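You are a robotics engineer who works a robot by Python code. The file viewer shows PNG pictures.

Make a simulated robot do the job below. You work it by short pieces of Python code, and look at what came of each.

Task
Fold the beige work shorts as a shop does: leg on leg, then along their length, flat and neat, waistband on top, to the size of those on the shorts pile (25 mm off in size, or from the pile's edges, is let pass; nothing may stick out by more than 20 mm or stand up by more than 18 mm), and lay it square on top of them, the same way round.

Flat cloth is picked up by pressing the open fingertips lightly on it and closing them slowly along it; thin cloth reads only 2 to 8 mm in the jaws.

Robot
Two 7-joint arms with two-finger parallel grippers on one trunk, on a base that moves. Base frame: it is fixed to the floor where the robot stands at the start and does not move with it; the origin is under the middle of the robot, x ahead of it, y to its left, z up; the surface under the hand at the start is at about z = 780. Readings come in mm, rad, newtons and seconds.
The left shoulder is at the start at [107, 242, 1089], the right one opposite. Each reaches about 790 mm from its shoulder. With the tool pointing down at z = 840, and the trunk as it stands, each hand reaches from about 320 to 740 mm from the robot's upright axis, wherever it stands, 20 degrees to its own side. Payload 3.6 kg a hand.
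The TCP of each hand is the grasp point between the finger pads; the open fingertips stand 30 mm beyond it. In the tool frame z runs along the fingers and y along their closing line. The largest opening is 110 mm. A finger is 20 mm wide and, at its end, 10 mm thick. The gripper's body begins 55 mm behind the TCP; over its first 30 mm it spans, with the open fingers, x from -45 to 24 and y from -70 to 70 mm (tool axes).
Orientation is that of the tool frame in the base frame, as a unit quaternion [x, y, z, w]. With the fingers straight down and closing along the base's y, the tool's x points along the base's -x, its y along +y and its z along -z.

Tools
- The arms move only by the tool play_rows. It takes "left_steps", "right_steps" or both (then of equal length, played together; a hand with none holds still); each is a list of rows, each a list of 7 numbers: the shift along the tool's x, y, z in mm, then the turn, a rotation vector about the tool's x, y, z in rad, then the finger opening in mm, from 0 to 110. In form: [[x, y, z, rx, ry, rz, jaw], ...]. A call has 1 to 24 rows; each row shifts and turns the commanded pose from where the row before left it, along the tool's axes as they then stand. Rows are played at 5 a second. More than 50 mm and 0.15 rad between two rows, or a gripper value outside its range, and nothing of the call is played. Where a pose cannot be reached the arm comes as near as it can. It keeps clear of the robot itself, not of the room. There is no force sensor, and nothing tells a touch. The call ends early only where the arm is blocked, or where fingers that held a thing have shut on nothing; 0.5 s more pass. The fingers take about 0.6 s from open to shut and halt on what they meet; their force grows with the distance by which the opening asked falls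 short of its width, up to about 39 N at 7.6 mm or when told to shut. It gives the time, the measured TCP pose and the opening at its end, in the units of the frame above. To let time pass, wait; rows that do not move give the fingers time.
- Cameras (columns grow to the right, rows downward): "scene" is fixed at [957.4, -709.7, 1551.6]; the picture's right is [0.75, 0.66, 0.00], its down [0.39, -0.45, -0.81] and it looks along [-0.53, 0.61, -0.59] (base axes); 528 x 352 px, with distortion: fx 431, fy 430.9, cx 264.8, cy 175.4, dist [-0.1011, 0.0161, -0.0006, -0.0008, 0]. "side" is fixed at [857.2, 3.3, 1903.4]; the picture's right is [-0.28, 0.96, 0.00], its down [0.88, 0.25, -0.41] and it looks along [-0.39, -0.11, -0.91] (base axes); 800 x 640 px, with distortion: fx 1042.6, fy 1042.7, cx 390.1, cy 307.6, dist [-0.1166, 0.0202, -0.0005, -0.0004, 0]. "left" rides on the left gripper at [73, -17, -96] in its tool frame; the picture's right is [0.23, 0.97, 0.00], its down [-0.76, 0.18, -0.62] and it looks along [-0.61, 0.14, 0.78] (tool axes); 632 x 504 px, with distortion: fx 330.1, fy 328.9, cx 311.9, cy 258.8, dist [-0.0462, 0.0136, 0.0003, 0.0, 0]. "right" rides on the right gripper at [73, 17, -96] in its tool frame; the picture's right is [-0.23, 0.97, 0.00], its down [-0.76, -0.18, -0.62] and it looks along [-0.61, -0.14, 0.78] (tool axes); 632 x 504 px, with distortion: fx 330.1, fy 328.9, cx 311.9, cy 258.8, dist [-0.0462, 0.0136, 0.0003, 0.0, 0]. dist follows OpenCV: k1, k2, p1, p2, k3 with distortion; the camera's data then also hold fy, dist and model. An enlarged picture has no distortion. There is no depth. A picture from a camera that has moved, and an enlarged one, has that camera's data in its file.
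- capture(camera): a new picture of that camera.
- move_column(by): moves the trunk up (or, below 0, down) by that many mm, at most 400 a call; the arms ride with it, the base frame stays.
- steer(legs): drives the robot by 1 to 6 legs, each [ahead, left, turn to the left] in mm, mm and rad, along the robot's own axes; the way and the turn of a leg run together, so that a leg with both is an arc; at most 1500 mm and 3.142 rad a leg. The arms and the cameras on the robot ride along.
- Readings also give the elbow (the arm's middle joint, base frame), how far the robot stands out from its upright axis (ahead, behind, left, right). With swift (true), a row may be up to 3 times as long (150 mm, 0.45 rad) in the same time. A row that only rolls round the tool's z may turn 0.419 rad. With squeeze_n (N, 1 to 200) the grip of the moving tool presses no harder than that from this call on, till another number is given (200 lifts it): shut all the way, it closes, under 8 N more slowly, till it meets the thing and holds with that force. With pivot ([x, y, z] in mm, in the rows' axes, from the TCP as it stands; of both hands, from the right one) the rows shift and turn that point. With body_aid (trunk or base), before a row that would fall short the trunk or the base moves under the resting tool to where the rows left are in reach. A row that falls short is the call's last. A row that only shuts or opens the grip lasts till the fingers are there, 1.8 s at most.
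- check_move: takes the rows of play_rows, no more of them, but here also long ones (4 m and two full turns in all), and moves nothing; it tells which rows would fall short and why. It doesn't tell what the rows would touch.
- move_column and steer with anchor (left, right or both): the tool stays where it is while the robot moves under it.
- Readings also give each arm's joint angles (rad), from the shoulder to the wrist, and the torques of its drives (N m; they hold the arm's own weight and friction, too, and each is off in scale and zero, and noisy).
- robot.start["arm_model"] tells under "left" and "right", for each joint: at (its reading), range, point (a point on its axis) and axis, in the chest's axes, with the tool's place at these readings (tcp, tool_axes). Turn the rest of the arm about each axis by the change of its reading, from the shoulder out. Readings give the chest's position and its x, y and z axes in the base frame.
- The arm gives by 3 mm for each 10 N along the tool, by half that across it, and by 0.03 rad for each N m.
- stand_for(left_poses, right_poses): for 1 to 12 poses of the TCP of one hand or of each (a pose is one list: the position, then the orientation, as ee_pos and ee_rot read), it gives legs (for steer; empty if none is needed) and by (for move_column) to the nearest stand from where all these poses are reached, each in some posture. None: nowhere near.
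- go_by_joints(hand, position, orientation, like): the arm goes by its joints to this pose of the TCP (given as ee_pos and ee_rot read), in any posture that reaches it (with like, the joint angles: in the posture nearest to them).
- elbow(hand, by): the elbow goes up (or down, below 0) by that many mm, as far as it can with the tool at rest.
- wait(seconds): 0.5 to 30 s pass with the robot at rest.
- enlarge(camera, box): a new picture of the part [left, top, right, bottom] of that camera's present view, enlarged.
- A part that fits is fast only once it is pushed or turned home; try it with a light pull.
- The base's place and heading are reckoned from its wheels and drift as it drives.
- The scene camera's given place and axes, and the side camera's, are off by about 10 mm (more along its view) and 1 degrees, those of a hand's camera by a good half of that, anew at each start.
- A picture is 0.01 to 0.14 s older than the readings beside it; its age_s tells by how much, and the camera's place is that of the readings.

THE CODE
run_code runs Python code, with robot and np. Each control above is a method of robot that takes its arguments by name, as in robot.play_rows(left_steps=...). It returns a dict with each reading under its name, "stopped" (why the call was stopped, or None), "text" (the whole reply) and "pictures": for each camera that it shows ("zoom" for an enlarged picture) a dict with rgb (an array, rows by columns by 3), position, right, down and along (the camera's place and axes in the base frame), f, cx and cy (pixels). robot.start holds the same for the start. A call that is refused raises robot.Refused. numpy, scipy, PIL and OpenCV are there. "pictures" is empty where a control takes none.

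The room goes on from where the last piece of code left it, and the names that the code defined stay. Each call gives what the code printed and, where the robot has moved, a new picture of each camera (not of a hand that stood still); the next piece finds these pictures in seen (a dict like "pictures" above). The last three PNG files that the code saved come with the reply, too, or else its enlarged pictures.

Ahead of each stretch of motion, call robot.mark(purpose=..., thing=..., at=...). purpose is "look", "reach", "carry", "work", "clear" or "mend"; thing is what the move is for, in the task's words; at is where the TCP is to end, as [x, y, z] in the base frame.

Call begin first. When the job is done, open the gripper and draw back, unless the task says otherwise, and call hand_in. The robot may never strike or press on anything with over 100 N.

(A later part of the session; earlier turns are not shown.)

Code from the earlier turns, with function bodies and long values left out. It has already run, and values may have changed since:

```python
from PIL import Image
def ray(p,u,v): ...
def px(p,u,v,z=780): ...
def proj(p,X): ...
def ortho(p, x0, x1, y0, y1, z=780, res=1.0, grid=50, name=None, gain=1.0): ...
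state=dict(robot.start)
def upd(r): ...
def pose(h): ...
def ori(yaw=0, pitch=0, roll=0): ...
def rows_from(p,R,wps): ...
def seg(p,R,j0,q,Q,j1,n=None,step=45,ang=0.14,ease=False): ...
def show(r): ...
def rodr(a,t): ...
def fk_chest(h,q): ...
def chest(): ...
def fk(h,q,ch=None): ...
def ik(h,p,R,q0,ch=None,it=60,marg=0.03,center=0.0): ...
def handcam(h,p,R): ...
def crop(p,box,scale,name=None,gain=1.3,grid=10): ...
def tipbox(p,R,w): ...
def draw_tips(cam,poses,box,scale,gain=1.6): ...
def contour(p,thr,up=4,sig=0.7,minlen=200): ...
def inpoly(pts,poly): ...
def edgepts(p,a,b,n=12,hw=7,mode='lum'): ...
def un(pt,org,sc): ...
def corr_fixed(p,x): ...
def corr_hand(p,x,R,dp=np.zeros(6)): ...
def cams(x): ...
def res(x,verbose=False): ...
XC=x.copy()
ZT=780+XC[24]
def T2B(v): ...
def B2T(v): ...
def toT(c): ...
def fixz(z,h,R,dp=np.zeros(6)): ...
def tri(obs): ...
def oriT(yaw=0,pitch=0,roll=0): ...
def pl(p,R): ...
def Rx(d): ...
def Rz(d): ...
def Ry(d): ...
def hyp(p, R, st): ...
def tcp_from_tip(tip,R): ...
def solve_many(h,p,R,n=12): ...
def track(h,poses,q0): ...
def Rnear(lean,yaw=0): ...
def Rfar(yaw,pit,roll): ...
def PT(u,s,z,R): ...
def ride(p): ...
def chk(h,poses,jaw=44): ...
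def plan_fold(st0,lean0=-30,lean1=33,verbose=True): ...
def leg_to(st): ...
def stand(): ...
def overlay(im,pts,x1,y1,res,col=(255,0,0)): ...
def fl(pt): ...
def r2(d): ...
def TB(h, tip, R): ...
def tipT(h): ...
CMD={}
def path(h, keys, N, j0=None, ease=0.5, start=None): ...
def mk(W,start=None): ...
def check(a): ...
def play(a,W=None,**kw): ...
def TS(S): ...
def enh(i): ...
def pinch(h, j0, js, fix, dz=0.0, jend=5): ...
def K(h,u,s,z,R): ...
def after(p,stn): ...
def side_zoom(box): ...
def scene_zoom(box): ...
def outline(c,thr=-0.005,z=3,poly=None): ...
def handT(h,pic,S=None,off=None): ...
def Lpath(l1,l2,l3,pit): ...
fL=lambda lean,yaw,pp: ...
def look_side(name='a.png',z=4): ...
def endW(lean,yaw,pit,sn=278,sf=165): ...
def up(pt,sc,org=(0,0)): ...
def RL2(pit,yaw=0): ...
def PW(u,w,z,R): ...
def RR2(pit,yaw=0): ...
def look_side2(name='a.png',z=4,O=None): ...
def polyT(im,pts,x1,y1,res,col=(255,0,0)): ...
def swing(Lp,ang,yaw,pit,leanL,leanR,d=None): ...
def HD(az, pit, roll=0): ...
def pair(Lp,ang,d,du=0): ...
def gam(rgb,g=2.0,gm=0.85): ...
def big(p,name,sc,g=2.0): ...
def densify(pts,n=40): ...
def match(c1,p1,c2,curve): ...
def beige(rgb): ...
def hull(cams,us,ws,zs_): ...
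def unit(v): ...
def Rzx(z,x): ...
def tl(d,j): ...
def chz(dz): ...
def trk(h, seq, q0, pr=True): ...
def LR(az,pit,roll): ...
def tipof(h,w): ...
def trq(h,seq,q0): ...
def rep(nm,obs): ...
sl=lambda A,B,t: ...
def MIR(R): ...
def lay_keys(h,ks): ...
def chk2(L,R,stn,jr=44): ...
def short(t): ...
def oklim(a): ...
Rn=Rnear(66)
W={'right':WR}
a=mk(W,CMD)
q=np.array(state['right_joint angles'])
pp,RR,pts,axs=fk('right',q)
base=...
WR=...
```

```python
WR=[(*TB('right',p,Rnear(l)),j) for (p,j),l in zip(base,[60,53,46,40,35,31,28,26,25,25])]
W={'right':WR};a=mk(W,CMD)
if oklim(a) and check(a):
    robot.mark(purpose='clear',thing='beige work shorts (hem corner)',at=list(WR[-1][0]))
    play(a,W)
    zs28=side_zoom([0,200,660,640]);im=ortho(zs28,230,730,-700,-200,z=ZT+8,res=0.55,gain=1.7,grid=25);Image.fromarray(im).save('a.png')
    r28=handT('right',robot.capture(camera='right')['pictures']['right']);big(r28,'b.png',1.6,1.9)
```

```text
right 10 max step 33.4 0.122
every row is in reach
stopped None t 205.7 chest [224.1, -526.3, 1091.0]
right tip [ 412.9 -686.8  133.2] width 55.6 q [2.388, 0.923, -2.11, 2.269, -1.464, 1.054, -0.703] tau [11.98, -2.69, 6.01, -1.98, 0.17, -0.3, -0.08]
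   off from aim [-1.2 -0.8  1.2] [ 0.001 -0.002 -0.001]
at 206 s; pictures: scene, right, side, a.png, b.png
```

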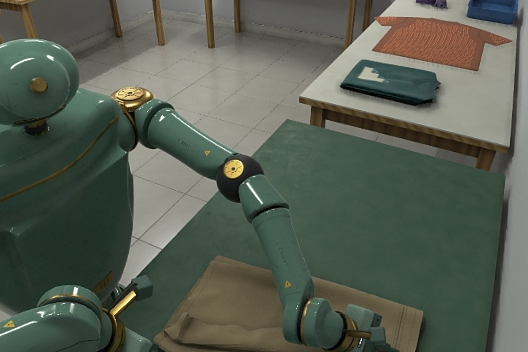

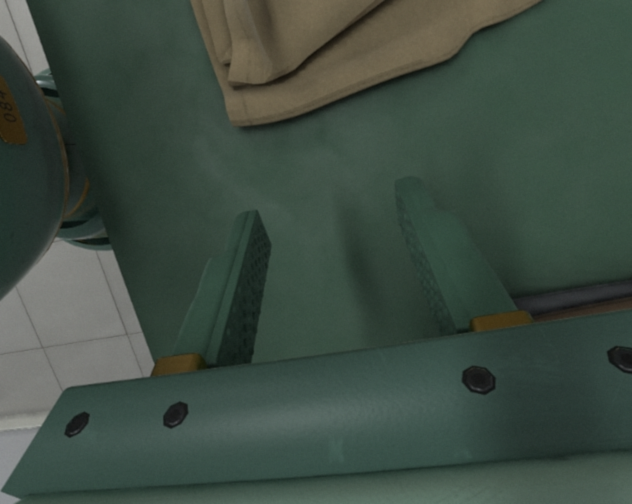

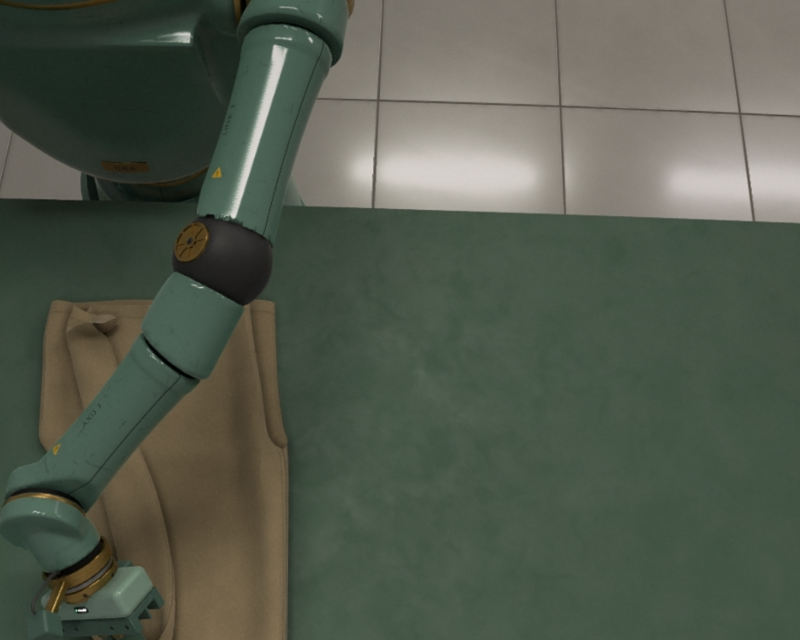

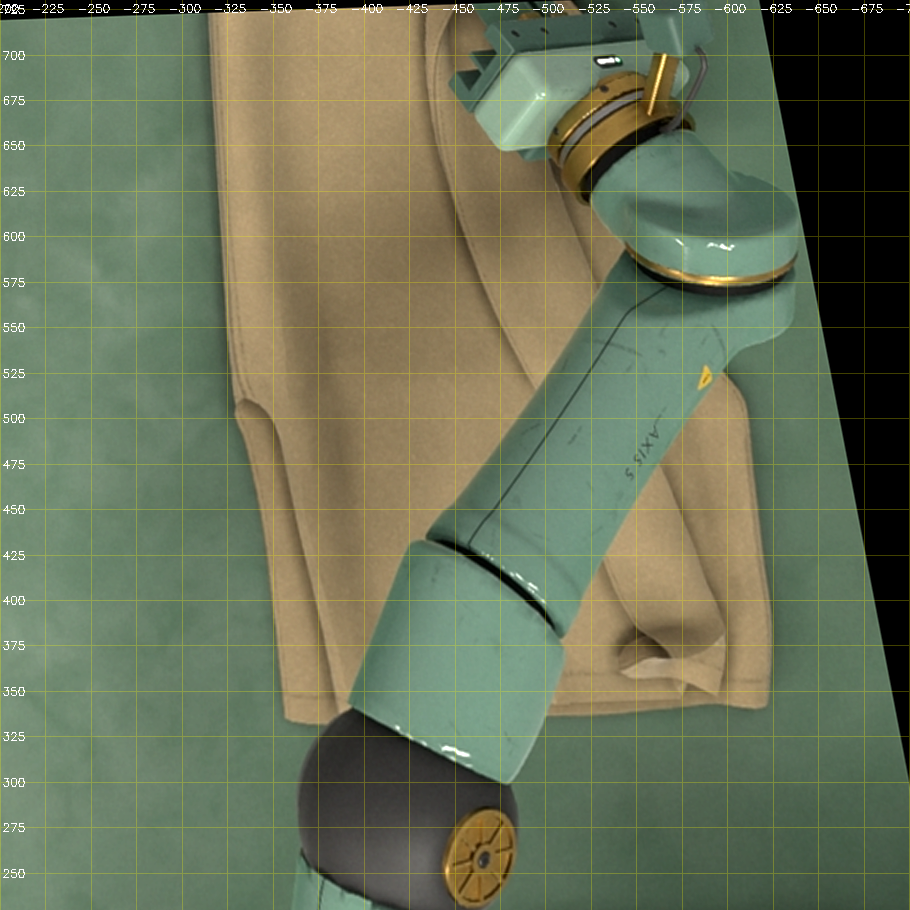

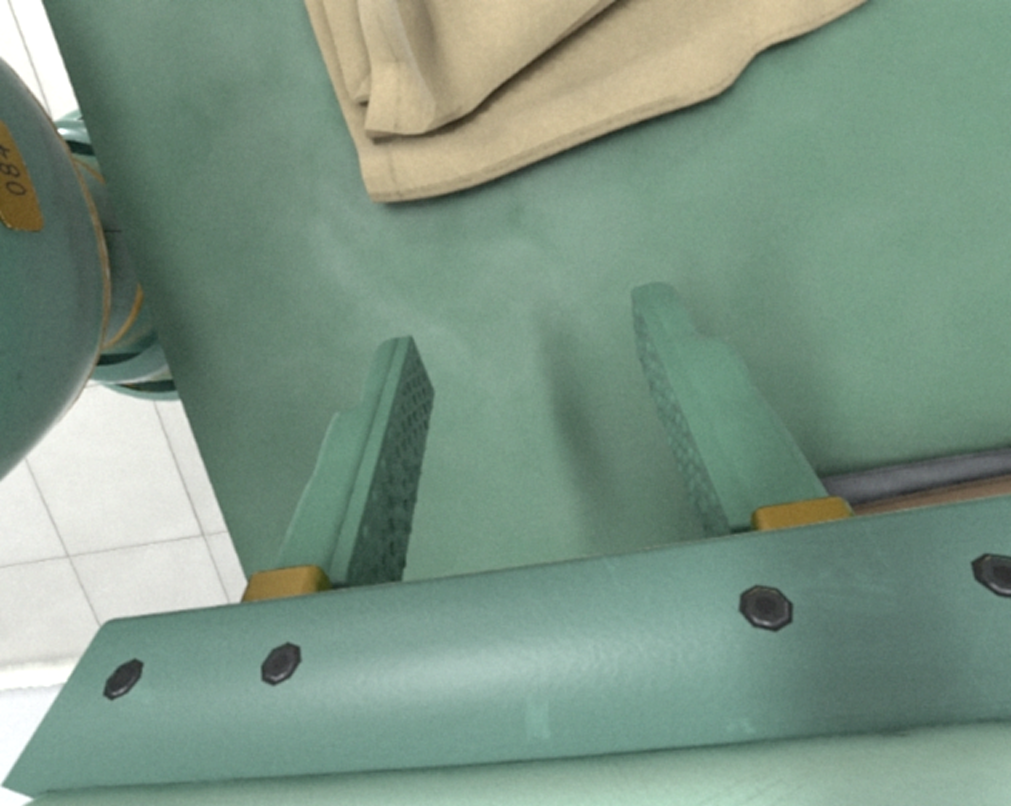

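```python
tL=tipof('left',CMD['left']);RLe=Rfar(0,42,42);fl=RLe.apply([0,0,1]);yl=RLe.apply([0,1,0])
t1=np.array([774,-445,23.])
o1=t1-5*yl;o2=t1-11*yl
WL=[(*TB('left',(tL+t1)/2,Rfar(0,42,38)),0),(*TB('left',t1,RLe),0),(*TB('left',o1,RLe),13),(*TB('left',o2,RLe),25),
    (*TB('left',o2-12*fl+[0,-4,0],RLe),26),(*TB('left',o2-32*fl+[0,-10,0],RLe),26),(*TB('left',o2-54*fl+[0,-16,2],RLe),28),
    (*TB('left',o2-74*fl+[0,-14,14],Rfar(0,42,36)),34),(*TB('left',o2-88*fl+[-6,0,38],Rfar(0,41,28)),42),(*TB('left',o2-94*fl+[-22,26,60],Rfar(0,39,20)),50),(*TB('left',o2-94*fl+[-42,56,72],Rfar(0,36,13)),56)]
W={'left':WL};a=mk(W,CMD)
if oklim(a) and check(a):
    robot.mark(purpose='clear',thing='beige work shorts (waist corner)',at=list(WL[-1][0]))
    play(a,W)
    zs29=side_zoom([0,200,660,640]);im=ortho(zs29,230,730,-700,-200,z=ZT+8,res=0.55,gain=1.7,grid=25);Image.fromarray(im).save('a.png')
    zc29=scene_zoom([130,200,470,352]);big(zc29,'c.png',2,1.6)
```

```text
left 11 max step 42.1 0.144
every row is in reach
stopped None t 208.4 chest [223.9, -526.6, 1093.0]
left tip [ 669.2 -429.   154.5] width 56.0 q [2.065, 0.389, -1.84, 1.597, 1.609, -1.628, -1.443] tau [23.01, 0.14, 4.76, -0.33, -0.32, -0.38, -0.1]
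   off from aim [ 0.1 -1.5  0.3] [ 0.003  0.003 -0.001]
at 208 s; pictures: scene, left, side, a.png, c.png
```

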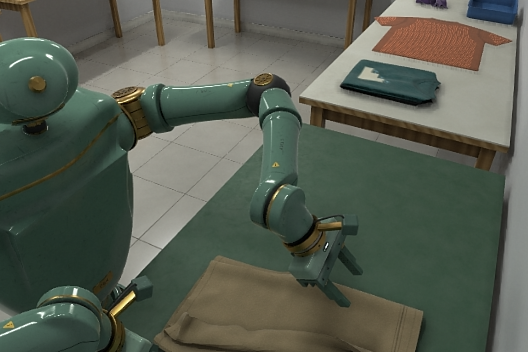

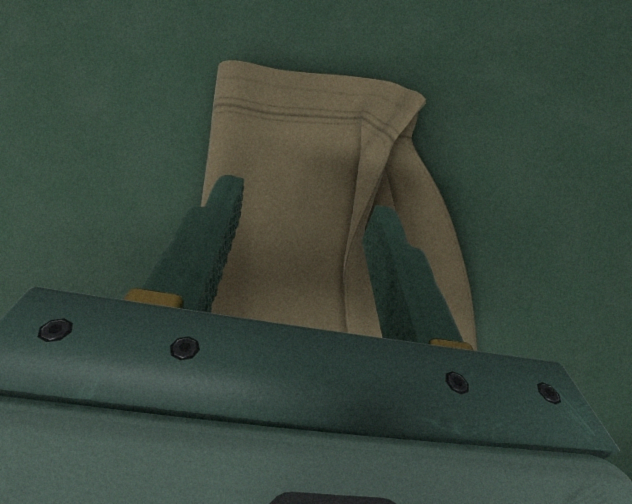

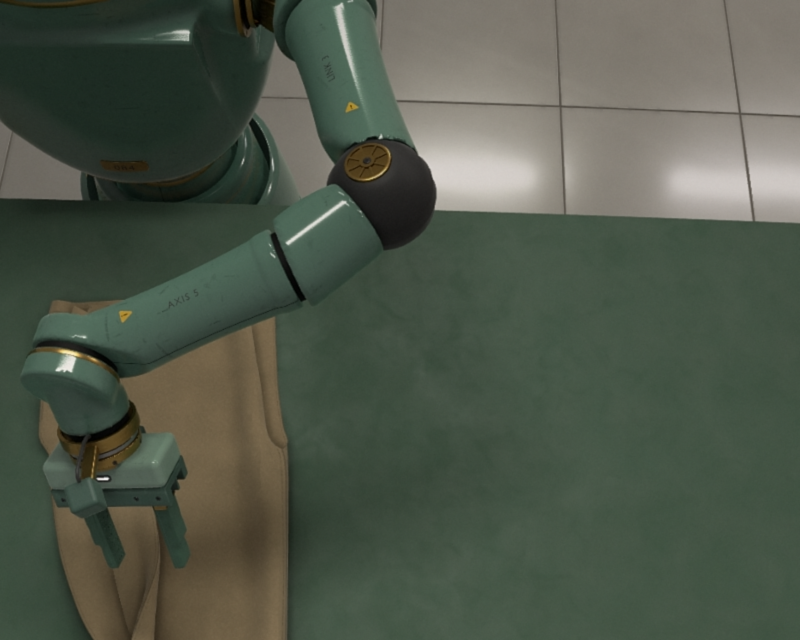

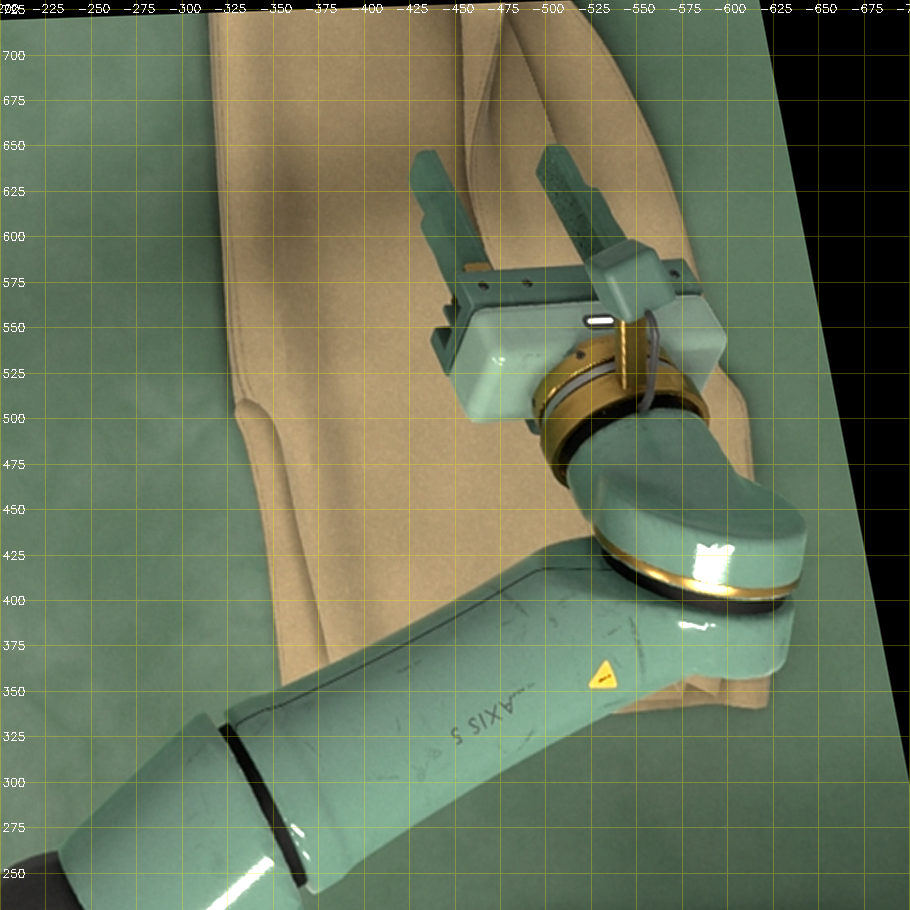

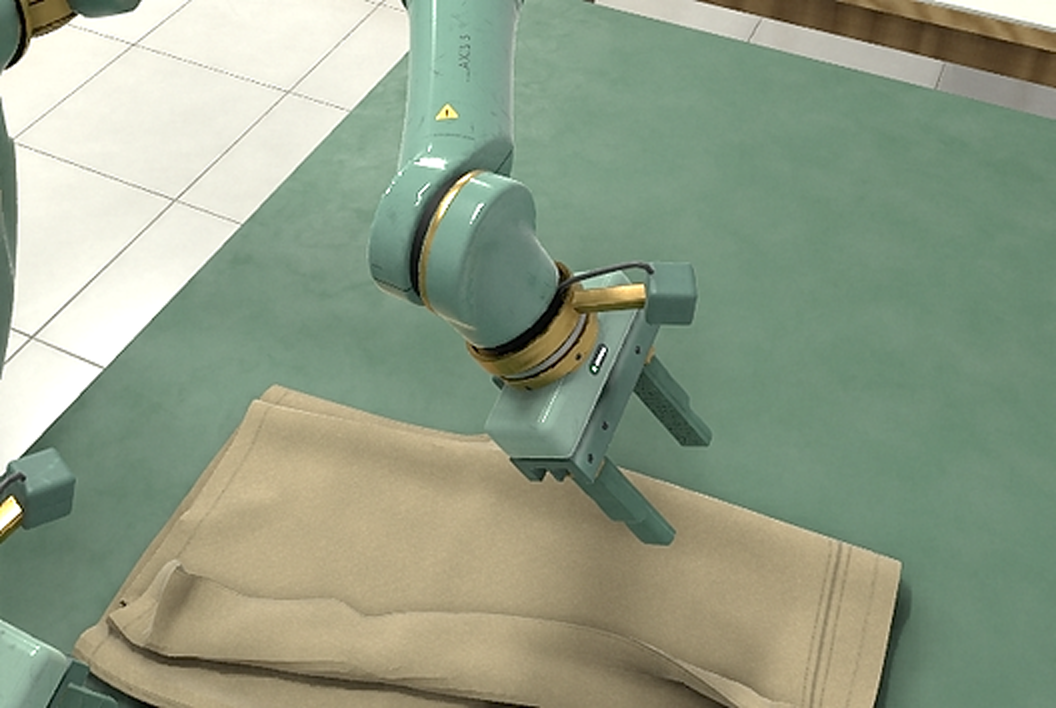

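```python
zl29=handT('left',robot.enlarge(camera='left',box=[200,40,500,340])['pictures']['zoom']);big(zl29,'a.png',1.8,1.9)
zc29b=scene_zoom([145,290,305,352]);big(zc29b,'b.png',2.2,1.6)
zr29=handT('right',robot.enlarge(camera='right',box=[180,0,480,150])['pictures']['zoom']);big(zr29,'c.png',1.8,1.9)
```

```text
at 208 s; pictures: a.png, b.png, c.png
```

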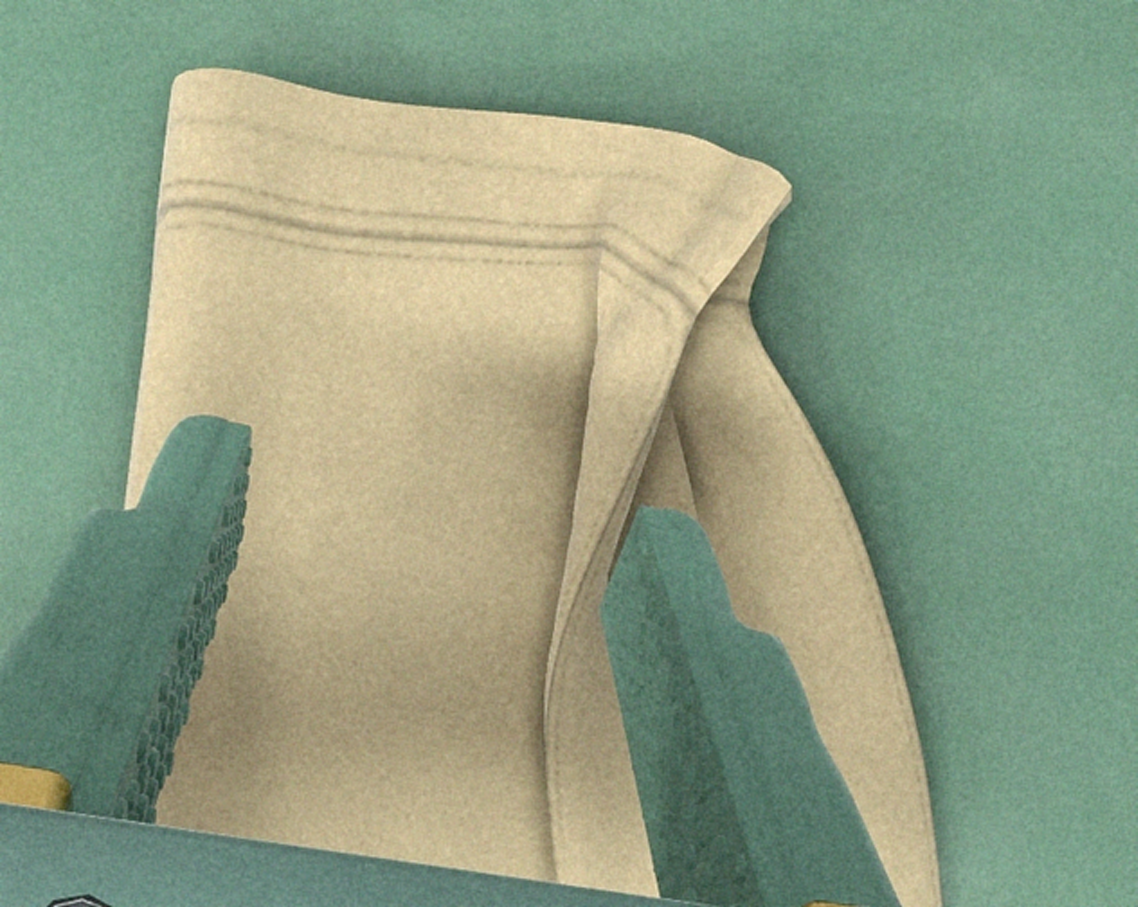

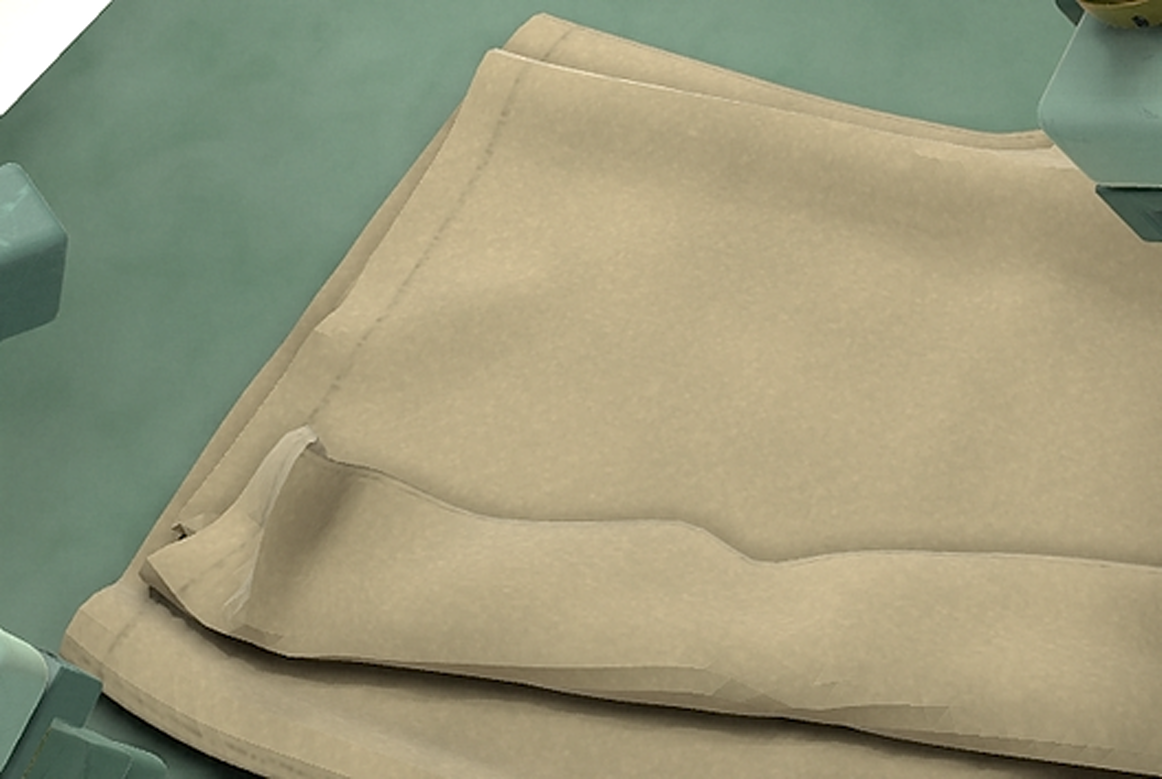

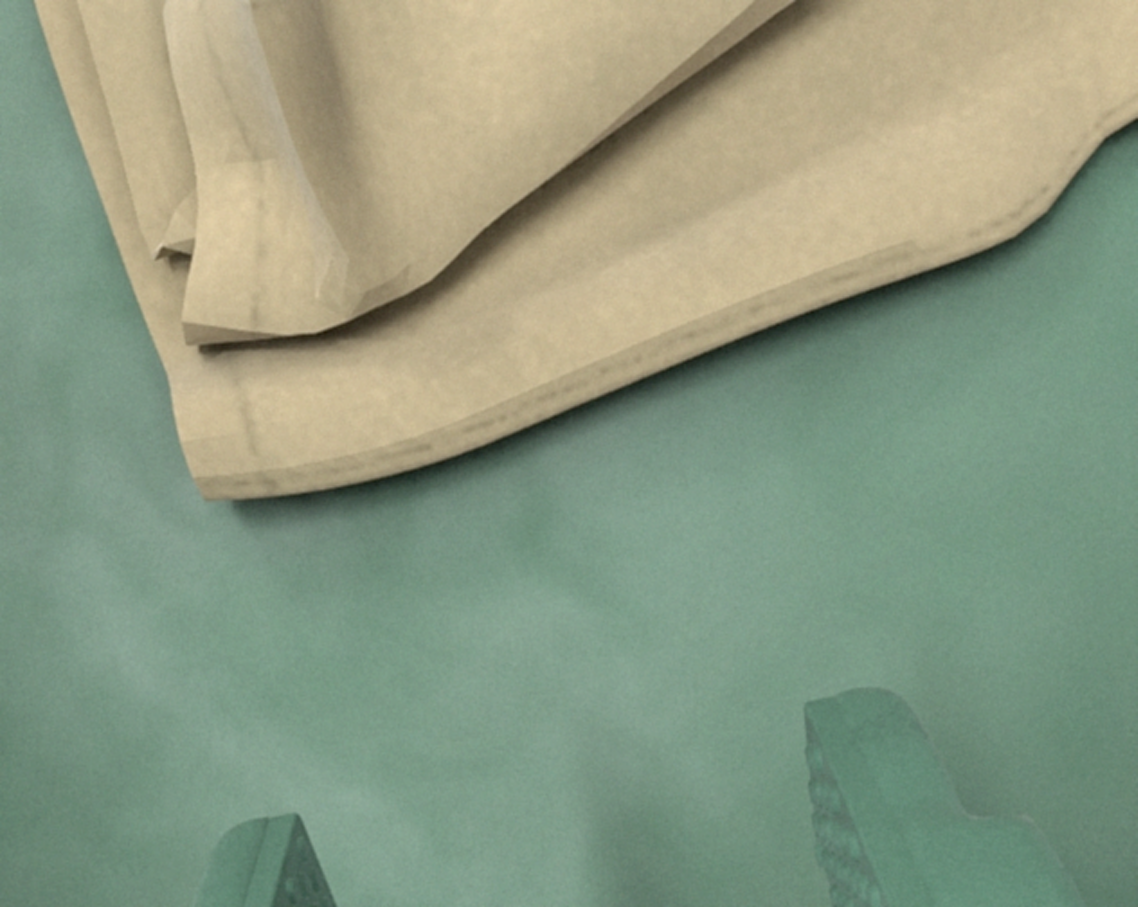

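```python
s29=toT(corr_fixed(robot.capture(camera='side')['pictures']['side'],XC[0:6]))
# scene zoom points on the free edge and on the fold, against the side camera's earlier view of the same curves
z28=zs28
def side_pts(uw,z=8): return [proj(z28,[u,w,ZT+z]) for u,w in uw]
edge=densify(side_pts([(600,-457),(550,-476),(520,-492)]),15)
fold=densify(side_pts([(470,-563),(425,-582),(385,-598),(350,-595)]),15)
for p in [(1150,568),(950,551),(850,552)]:
    e,X,q=match(zc29b,up(p,2.2),z28,edge);print('edge',(X-[0,0,ZT]).round(),round(e,1))
for p in [(290,655),(420,668),(560,690)]:
    e,X,q=match(zc29b,up(p,2.2),z28,fold);print('fold',(X-[0,0,ZT]).round(),round(e,1))
X,e=tri([(zc29b,up((305,428),2.2)),(z28,proj(z28,[366,-545,ZT+8]))]);print('tunnel',(X-[0,0,ZT]).round(),e)
for p in [(300,657),(560,692),(800,720),(1000,755),(1150,775)]: print('fold by scene',px(zc29b,*up(p,2.2),ZT+9)[:2].round())
for p in [(480,517),(680,521),(770,562),(950,551),(1150,568)]: print('edge by scene',px(zc29b,*up(p,2.2),ZT+12)[:2].round())
for nm,a,b in [('band seam kink',(600,243),None)]: pass
pl=densify([proj(zs29,[u,w,ZT+8]) for u,w in [(727,-452),(650,-456),(610,-460)]],15)
for p in [(595,350),(580,470),(565,590)]:
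    e,X,q=match(zl29,up(p,1.8),zs29,pl);print('pleat',(X-[0,0,ZT]).round(),round(e,1))
ps=densify([proj(zs29,[u,w,ZT+8]) for u,w in [(727,-478),(690,-468),(650,-459),(610,-460)]],15)
for p in [(665,385),(630,460),(590,555)]:
    e,X,q=match(zl29,up(p,1.8),zs29,ps);print('seam',(X-[0,0,ZT]).round(),round(e,1))
```

```text
edge [ 596. -458.    8.] 1.9
edge [ 544. -479.    9.] 0.2
edge [ 520. -492.    8.] 0.7
fold [ 402. -590.   12.] 1.3
fold [ 435. -577.   11.] 1.1
fold [ 470. -563.    7.] 0.2
tunnel [ 373. -539.   28.] [np.float64(2.0), np.float64(1.3)]
fold by scene [ 403. -588.]
fold by scene [ 470. -565.]
fold by scene [ 531. -542.]
fold by scene [ 582. -527.]
fold by scene [ 619. -514.]
edge by scene [ 424. -532.]
edge by scene [ 474. -507.]
edge by scene [ 502. -507.]
edge by scene [ 545. -481.]
edge by scene [ 596. -460.]
pleat [ 731. -444.   46.] 3.3
pleat [ 704. -448.   30.] 2.2
pleat [ 670. -449.   35.] 1.1
seam [ 722. -463.   57.] 0.4
seam [ 703. -459.   56.] 0.5
seam [ 678. -453.   55.] 1.7
at 208 s; pictures: none, as the robot has not moved
```

```python
ks=[(0.14,[690,-412,75],Rfar(0,27,-2),20),(0.24,[698,-424,24],Rfar(0,22,-10),0),(0.33,[692,-464,18],Rfar(0,22,-10),0),(0.42,[668,-503,18],Rfar(0,20,-10),0),(0.51,[615,-526,17],Rfar(0,14,-10),0),
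    (0.63,[540,-551,16],Rfar(0,6,-10),0),(0.75,[470,-577,15.5],Rfar(0,0,-10),0),(0.87,[400,-601,15.5],Rfar(0,0,-10),0),(0.95,[352,-618,16],Rfar(0,0,-10),0),(1,[335,-636,26],Rfar(0,0,-10),0)]
WL=path('left',[(t,*TB('left',p,R),j) for t,p,R,j in ks],34,j0=56,start=CMD['left'],ease=0.15)
print([tipof('left',w).round().tolist() for w in WL])
WR=path('right',[(1,*TB('right',[520,-860,190],Rnear(20)),56)],12,j0=56,start=CMD['right'],ease=0.7)
Wa={'left':WL[:12],'right':WR};Wb={'left':WL[12:]}
aa=mk(Wa,CMD);ab=mk(Wb,{'left':WL[11][:2]})
Wc={'left':WL[1::2],'right':WR[1::2]+[WR[-1]]*11}
print(oklim(aa),oklim(ab),check(mk(Wc,CMD)))
```

```text
[[673.0, -424.0, 140.0], [677.0, -420.0, 126.0], [681.0, -416.0, 111.0], [685.0, -414.0, 96.0], [689.0, -412.0, 79.0], [693.0, -412.0, 62.0], [695.0, -414.0, 45.0], [697.0, -419.0, 31.0], [698.0, -427.0, 22.0], [697.0, -440.0, 18.0], [694.0, -454.0, 18.0], [690.0, -470.0, 18.0], [684.0, -484.0, 18.0], [674.0, -497.0, 18.0], [660.0, -508.0, 18.0], [642.0, -517.0, 17.0], [622.0, -524.0, 17.0], [601.0, -531.0, 17.0], [581.0, -537.0, 17.0], [561.0, -544.0, 16.0], [542.0, -550.0, 16.0], [523.0, -557.0, 16.0], [505.0, -564.0, 16.0], [487.0, -571.0, 15.0], [470.0, -577.0, 16.0], [453.0, -583.0, 16.0], [436.0, -590.0, 16.0], [419.0, -595.0, 16.0], [402.0, -600.0, 16.0], [384.0, -605.0, 15.0], [367.0, -611.0, 14.0], [353.0, -618.0, 16.0], [343.0, -626.0, 20.0], [335.0, -636.0, 26.0]]
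left 12 max step 17.5 0.06
right 12 max step 24.3 0.01
left 22 max step 20.6 0.041
left 17 max step 41.1 0.12
right 17 max step 47.3 0.02
every row is in reach
True True True
at 208 s; pictures: scene, side
```

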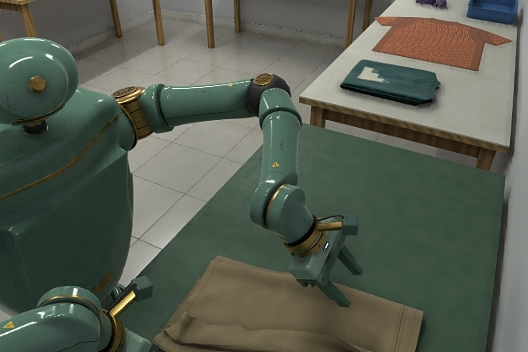

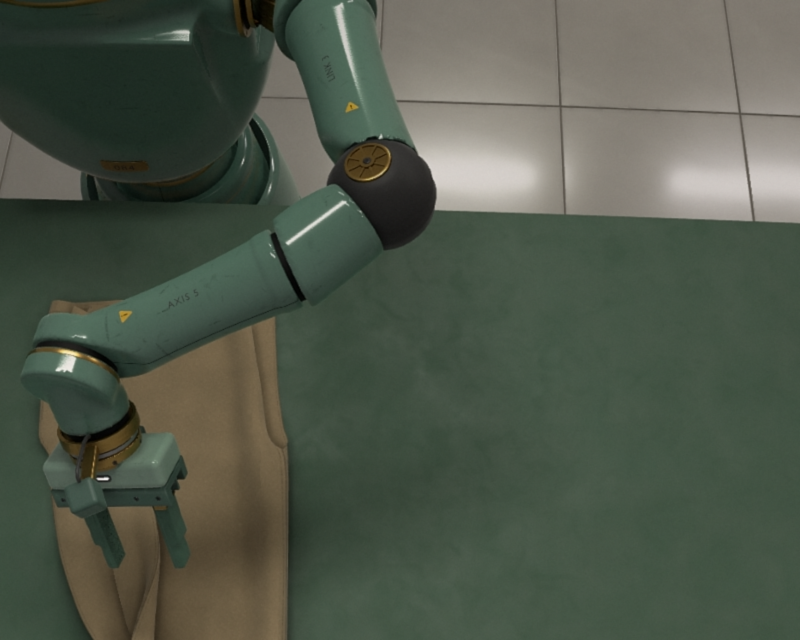

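```python
Wa={'left':WL[:17],'right':path('right',[(1,*TB('right',[520,-860,190],Rnear(20)),56)],17,j0=56,start=CMD['right'],ease=0.7)}
a=mk(Wa,CMD)
def lookall(n=''):
    global zsN,zcN
    zsN=side_zoom([0,200,660,640]);im=ortho(zsN,230,730,-700,-200,z=ZT+8,res=0.55,gain=1.7,grid=25);Image.fromarray(im).save('a.png')
    zcN=scene_zoom([130,220,440,352]);big(zcN,'c.png',2.2,1.6)
if oklim(a) and check(a):
    robot.mark(purpose='mend',thing='beige work shorts (stroke the curled side seam flat)',at=list(WL[-1][0]))
    play(a,Wa);lookall()
```

```text
left 17 max step 20.5 0.06
right 17 max step 17.3 0.007
every row is in reach
stopped None t 212.4 chest [223.4, -526.5, 1093.9]
left tip [ 621.6 -524.1   17.5] width 0.0 q [1.749, 0.3, -1.731, 1.398, 1.735, -1.316, -1.592] tau [22.72, -1.16, 4.45, 0.55, -0.07, 0.12, -0.15]
   off from aim [-0.  -0.2  0.4] [ 0.    -0.001  0.002]
right tip [ 519.2 -861.   190.9] width 55.6 q [2.466, 1.052, -2.154, 1.681, -1.454, 1.628, -1.56] tau [13.54, -5.84, 6.79, -2.27, 0.24, -0.12, -0.06]
   off from aim [-0.8 -1.   0.9] [-0.001 -0.002  0.002]
at 212 s; pictures: scene, right, left, side, a.png, c.png
```

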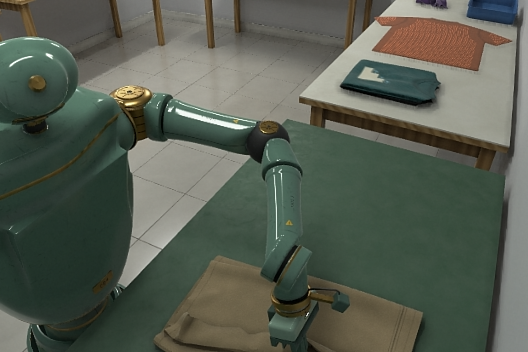

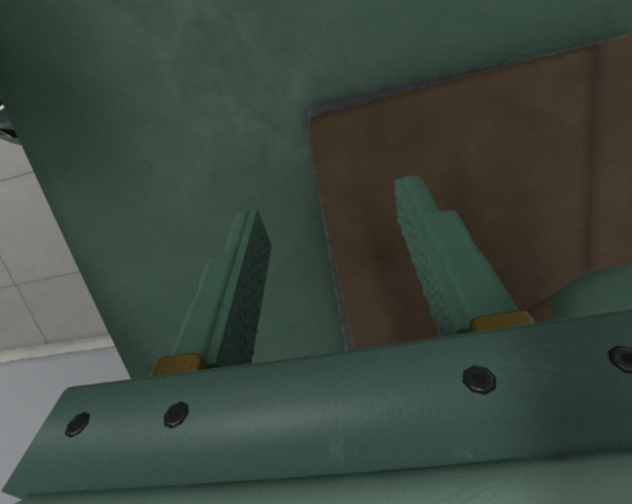

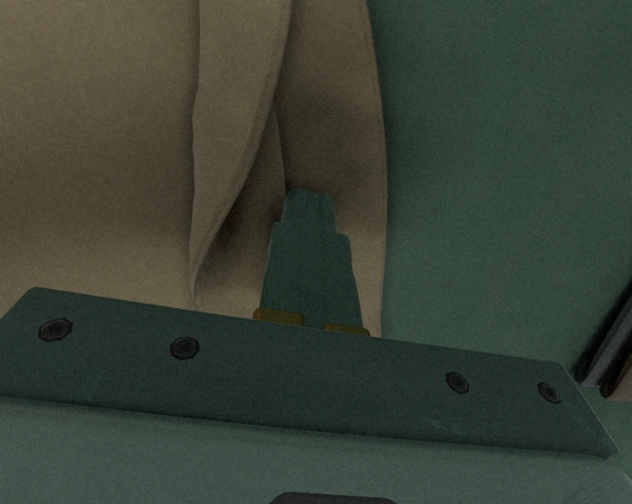

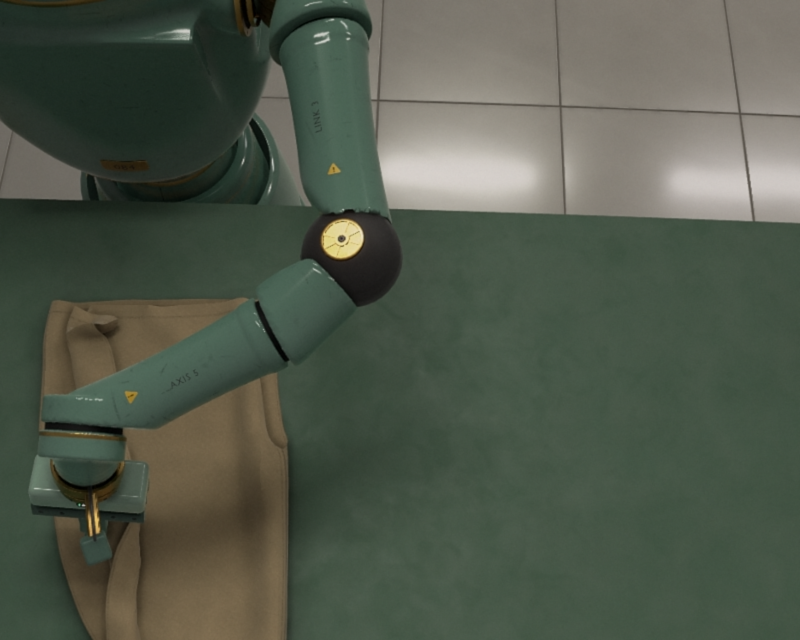

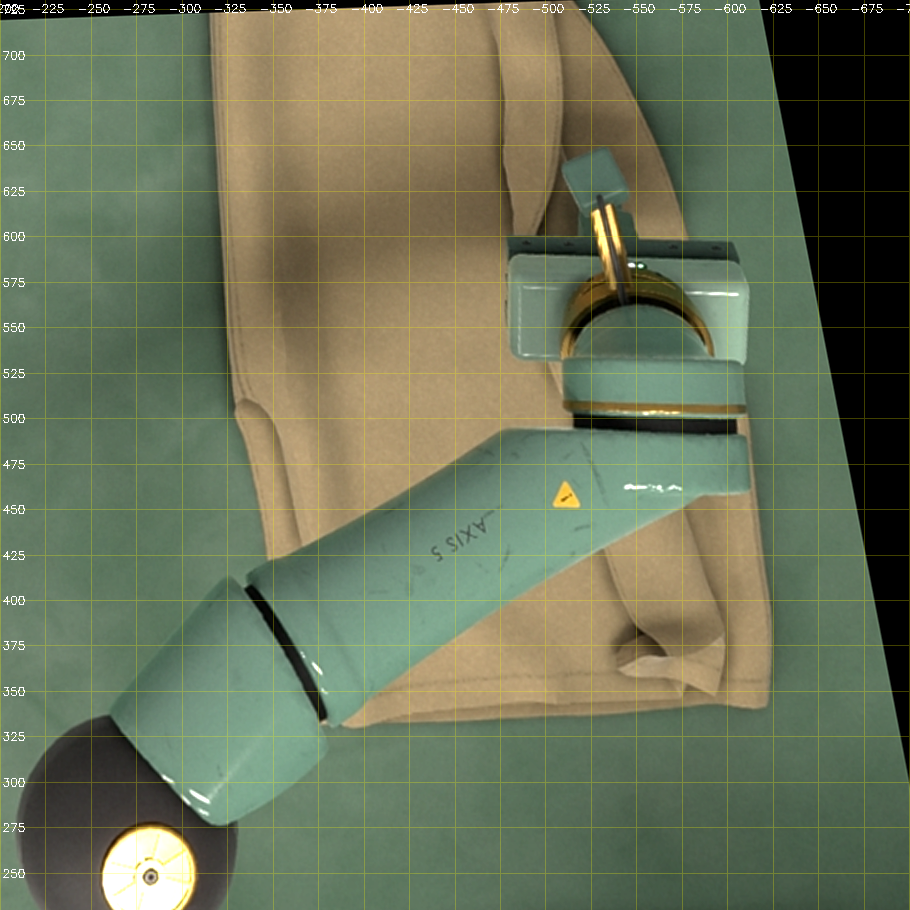

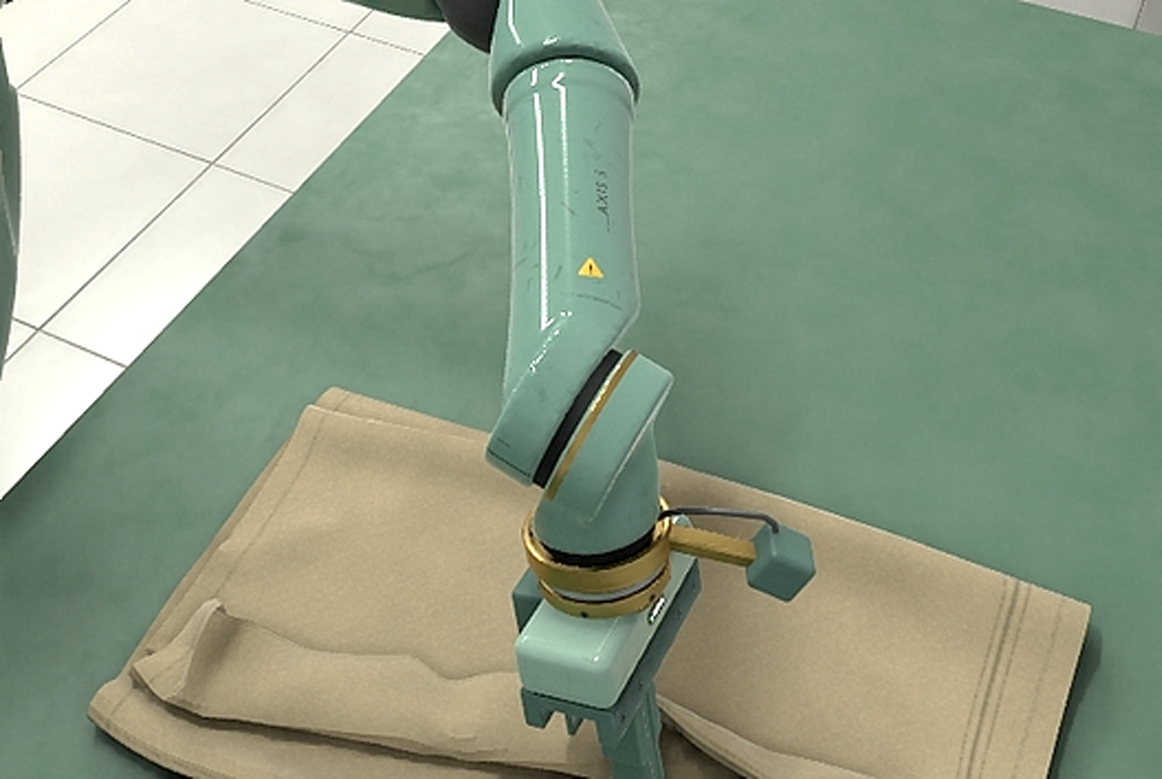

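```python
zl30=handT('left',robot.enlarge(camera='left',box=[120,0,440,320])['pictures']['zoom']);big(zl30,'a.png',1.7,2.3)
zs30=side_zoom([40,500,200,640]);big(zs30,'b.png',1.3,1.8)
zs30b=side_zoom([30,280,170,390]);big(zs30b,'c.png',1.3,1.8)
r30=handT('right',robot.capture(camera='right')['pictures']['right'])
for nm,p in [('pile near-left',(311,118)),('pile left far',(630,36)),('pile near mid',(352,345))]: print(nm,px(r30,*p,ZT+29)[:2].round())
```

```text
pile near-left [ 509. -808.]
pile left far [ 755. -803.]
pile near mid [  503. -1033.]
at 212 s; pictures: a.png, b.png, c.png
```

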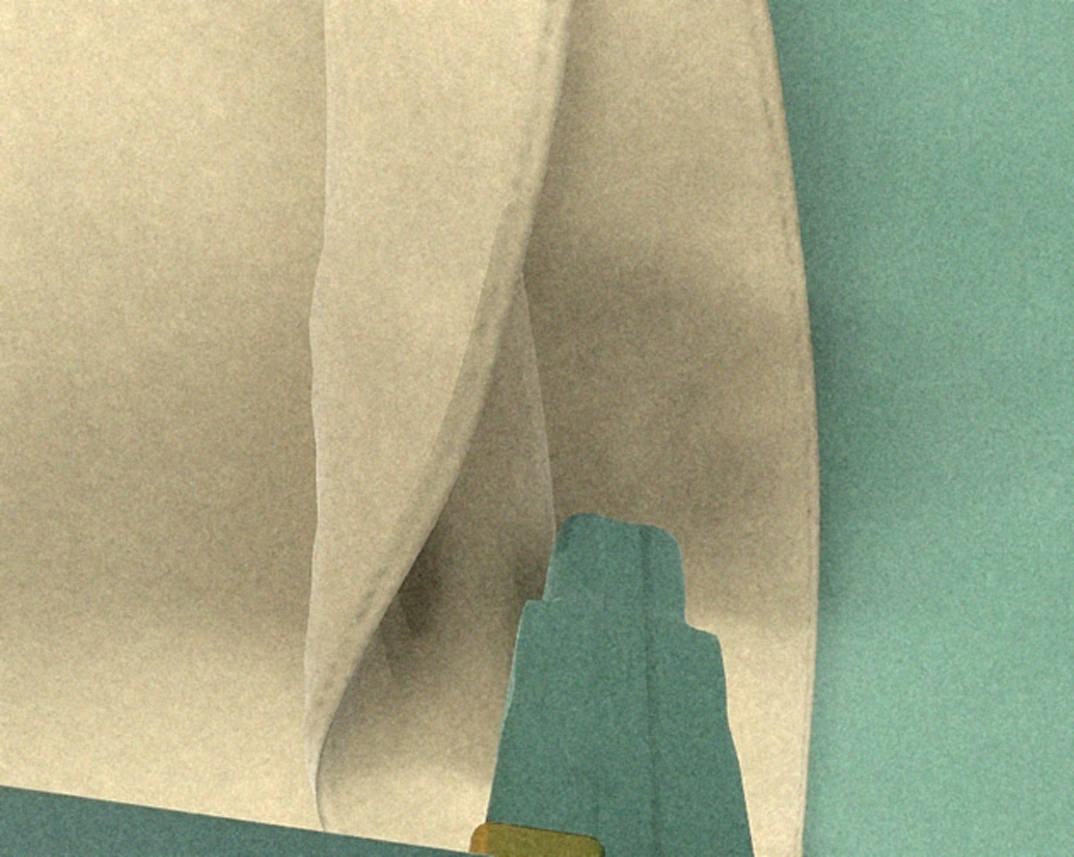

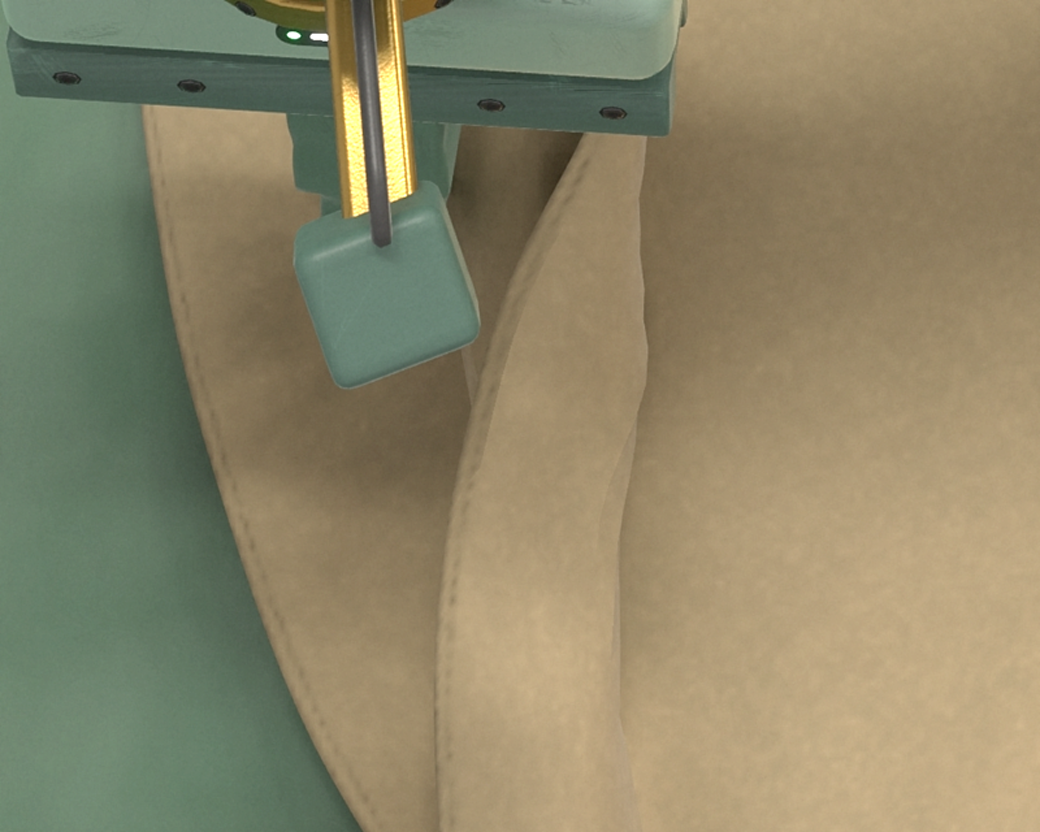

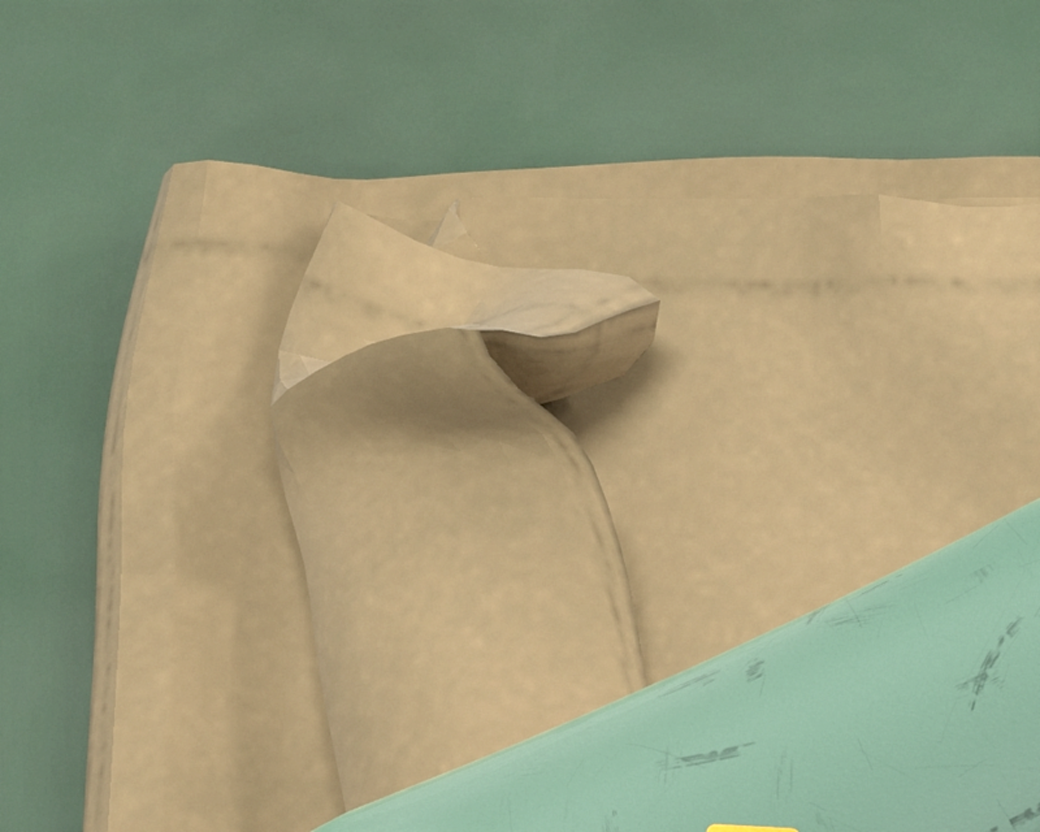

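```python
Es=densify([up(p,1.3) for p in [(585,135),(520,255),(475,395),(450,530),(437,680),(440,830)]],20)
for p in [(572,5),(548,150),(520,275),(470,440),(420,560),(370,640)]:
    e,X,q=match(zl30,up(p,1.7),zs30,Es);print('edge',(X-[0,0,ZT]).round(),round(e,1),(q*1.3).round())
Fs=densify([up(p,1.3) for p in [(643,140),(640,260),(648,350),(632,470),(618,570),(622,720),(635,830)]],20)
for p in [(325,5),(325,150),(310,320),(318,520),(303,670)]:
    e,X,q=match(zl30,up(p,1.7),zs30,Fs);print('left fold',(X-[0,0,ZT]).round(),round(e,1),(q*1.3).round())
Bs_=densify([up(p,1.3) for p in [(145,110),(165,280),(215,460),(280,660),(360,830)]],20)
for p in [(770,5),(800,220),(818,450)]:
    e,X,q=match(zl30,up(p,1.7),zs30,Bs_);print('B edge',(X-[0,0,ZT]).round(),round(e,1),(q*1.3).round())
print(zl30['position']-[0,0,ZT])
```

```text
edge [ 686. -497.   50.] 0.3 [447. 560.]
edge [ 674. -497.   50.] 0.4 [457. 489.]
edge [ 662. -496.   50.] 2.0 [470. 422.]
edge [ 644. -493.   51.] 0.4 [500. 318.]
edge [ 629. -489.   53.] 0.2 [530. 237.]
edge [ 618. -485.   53.] 0.9 [562. 177.]
left fold [ 684. -472.   25.] 0.6 [618. 577.]
left fold [ 670. -473.   22.] 0.5 [628. 500.]
left fold [ 651. -473.   22.] 2.0 [642. 392.]
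left fold [ 624. -476.   25.] 1.1 [640. 242.]
left fold [ 607. -476.   37.] 8.5 [643. 140.]
B edge [ 708. -533.   -2.] 1.5 [308. 719.]
B edge [ 682. -547.   -3.] 1.0 [251. 570.]
B edge [ 645. -566.   -8.] 2.7 [190. 370.]
[ 659.213 -483.648  152.397]
at 212 s; pictures: none, as the robot has not moved
```

```python
RF=Rfar(0,12,40);fF=RF.apply([0,0,1]);Eg=np.array([655,-495.5,54.])
preF=Eg-18*fF
WLp=path('left',[(0.2,*TB('left',[612,-532,62],Rfar(0,14,-10)),8),(0.55,*TB('left',[520,-490,120],Rfar(0,8,-14)),30),(1,*TB('left',[430,-420,110],Rfar(0,0,-25)),40)],16,j0=0,start=CMD['left'],ease=0.4)
WRp=path('right',[(0.55,*TB('right',[590,-660,160],sl(Rnear(20),RF,0.6)),44),(0.85,*TB('right',Eg-62*fF,sl(Rnear(20),RF,0.95)),36),(1,*TB('right',preF,RF),32)],16,j0=56,start=CMD['right'],ease=0.3)
W={'left':WLp,'right':WRp};a=mk(W,CMD)
if oklim(a) and check(a):
    robot.mark(purpose='mend',thing='beige work shorts (grip the curled side seam)',at=list(TB('right',Eg+24*fF,RF)[0]))
    play(a,W)
    zr31=handT('right',robot.enlarge(camera='right',box=[200,80,460,320])['pictures']['zoom']);big(zr31,'b.png',1.6,2.0)
    zs31=side_zoom([40,500,200,640]);big(zs31,'a.png',1.3,1.8)
```

```text
left 16 max step 27.8 0.038
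right 16 max step 38.0 0.163
at 212 s; pictures: none, as the robot has not moved
```

```python
WLp=path('left',[(0.2,*TB('left',[612,-532,62],Rfar(0,14,-10)),8),(0.55,*TB('left',[520,-490,120],Rfar(0,8,-14)),30),(1,*TB('left',[430,-420,110],Rfar(0,0,-25)),40)],19,j0=0,start=CMD['left'],ease=0.4)
WRp=path('right',[(0.55,*TB('right',[590,-660,160],sl(Rnear(20),RF,0.6)),44),(0.85,*TB('right',Eg-62*fF,sl(Rnear(20),RF,0.93)),36),(1,*TB('right',preF,RF),32)],19,j0=56,start=CMD['right'],ease=0.3)
W={'left':WLp,'right':WRp};a=mk(W,CMD)
if oklim(a) and check(a):
    robot.mark(purpose='mend',thing='beige work shorts (grip the curled side seam)',at=list(TB('right',Eg+24*fF,RF)[0]))
    play(a,W)
    zr31=handT('right',robot.enlarge(camera='right',box=[200,80,460,320])['pictures']['zoom']);big(zr31,'b.png',1.6,2.0)
    zs31=side_zoom([40,500,200,640]);big(zs31,'a.png',1.3,1.8)
```

```text
left 19 max step 23.5 0.032
right 19 max step 32.1 0.126
every row is in reach
stopped None t 216.7 chest [223.0, -526.2, 1094.5]
left tip [ 430.6 -420.3  110.8] width 39.4 q [1.88, 0.986, -1.637, 2.201, 2.135, -1.34, -1.588] tau [16.03, -0.2, 4.49, 1.27, 0.1, 0.24, -0.04]
   off from aim [ 0.6 -0.4  0.8] [0.001 0.003 0.006]
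right tip [ 651.3 -507.8   67.2] width 33.7 q [1.923, 0.225, -2.026, 1.203, -1.042, 0.649, 0.531] tau [19.63, 0.31, 6.23, -2.36, 0.11, -0.54, -0.07]
   off from aim [-0.1 -1.  -0.3] [-0.001 -0.003 -0.001]
at 217 s; pictures: scene, right, left, side, b.png, a.png
```

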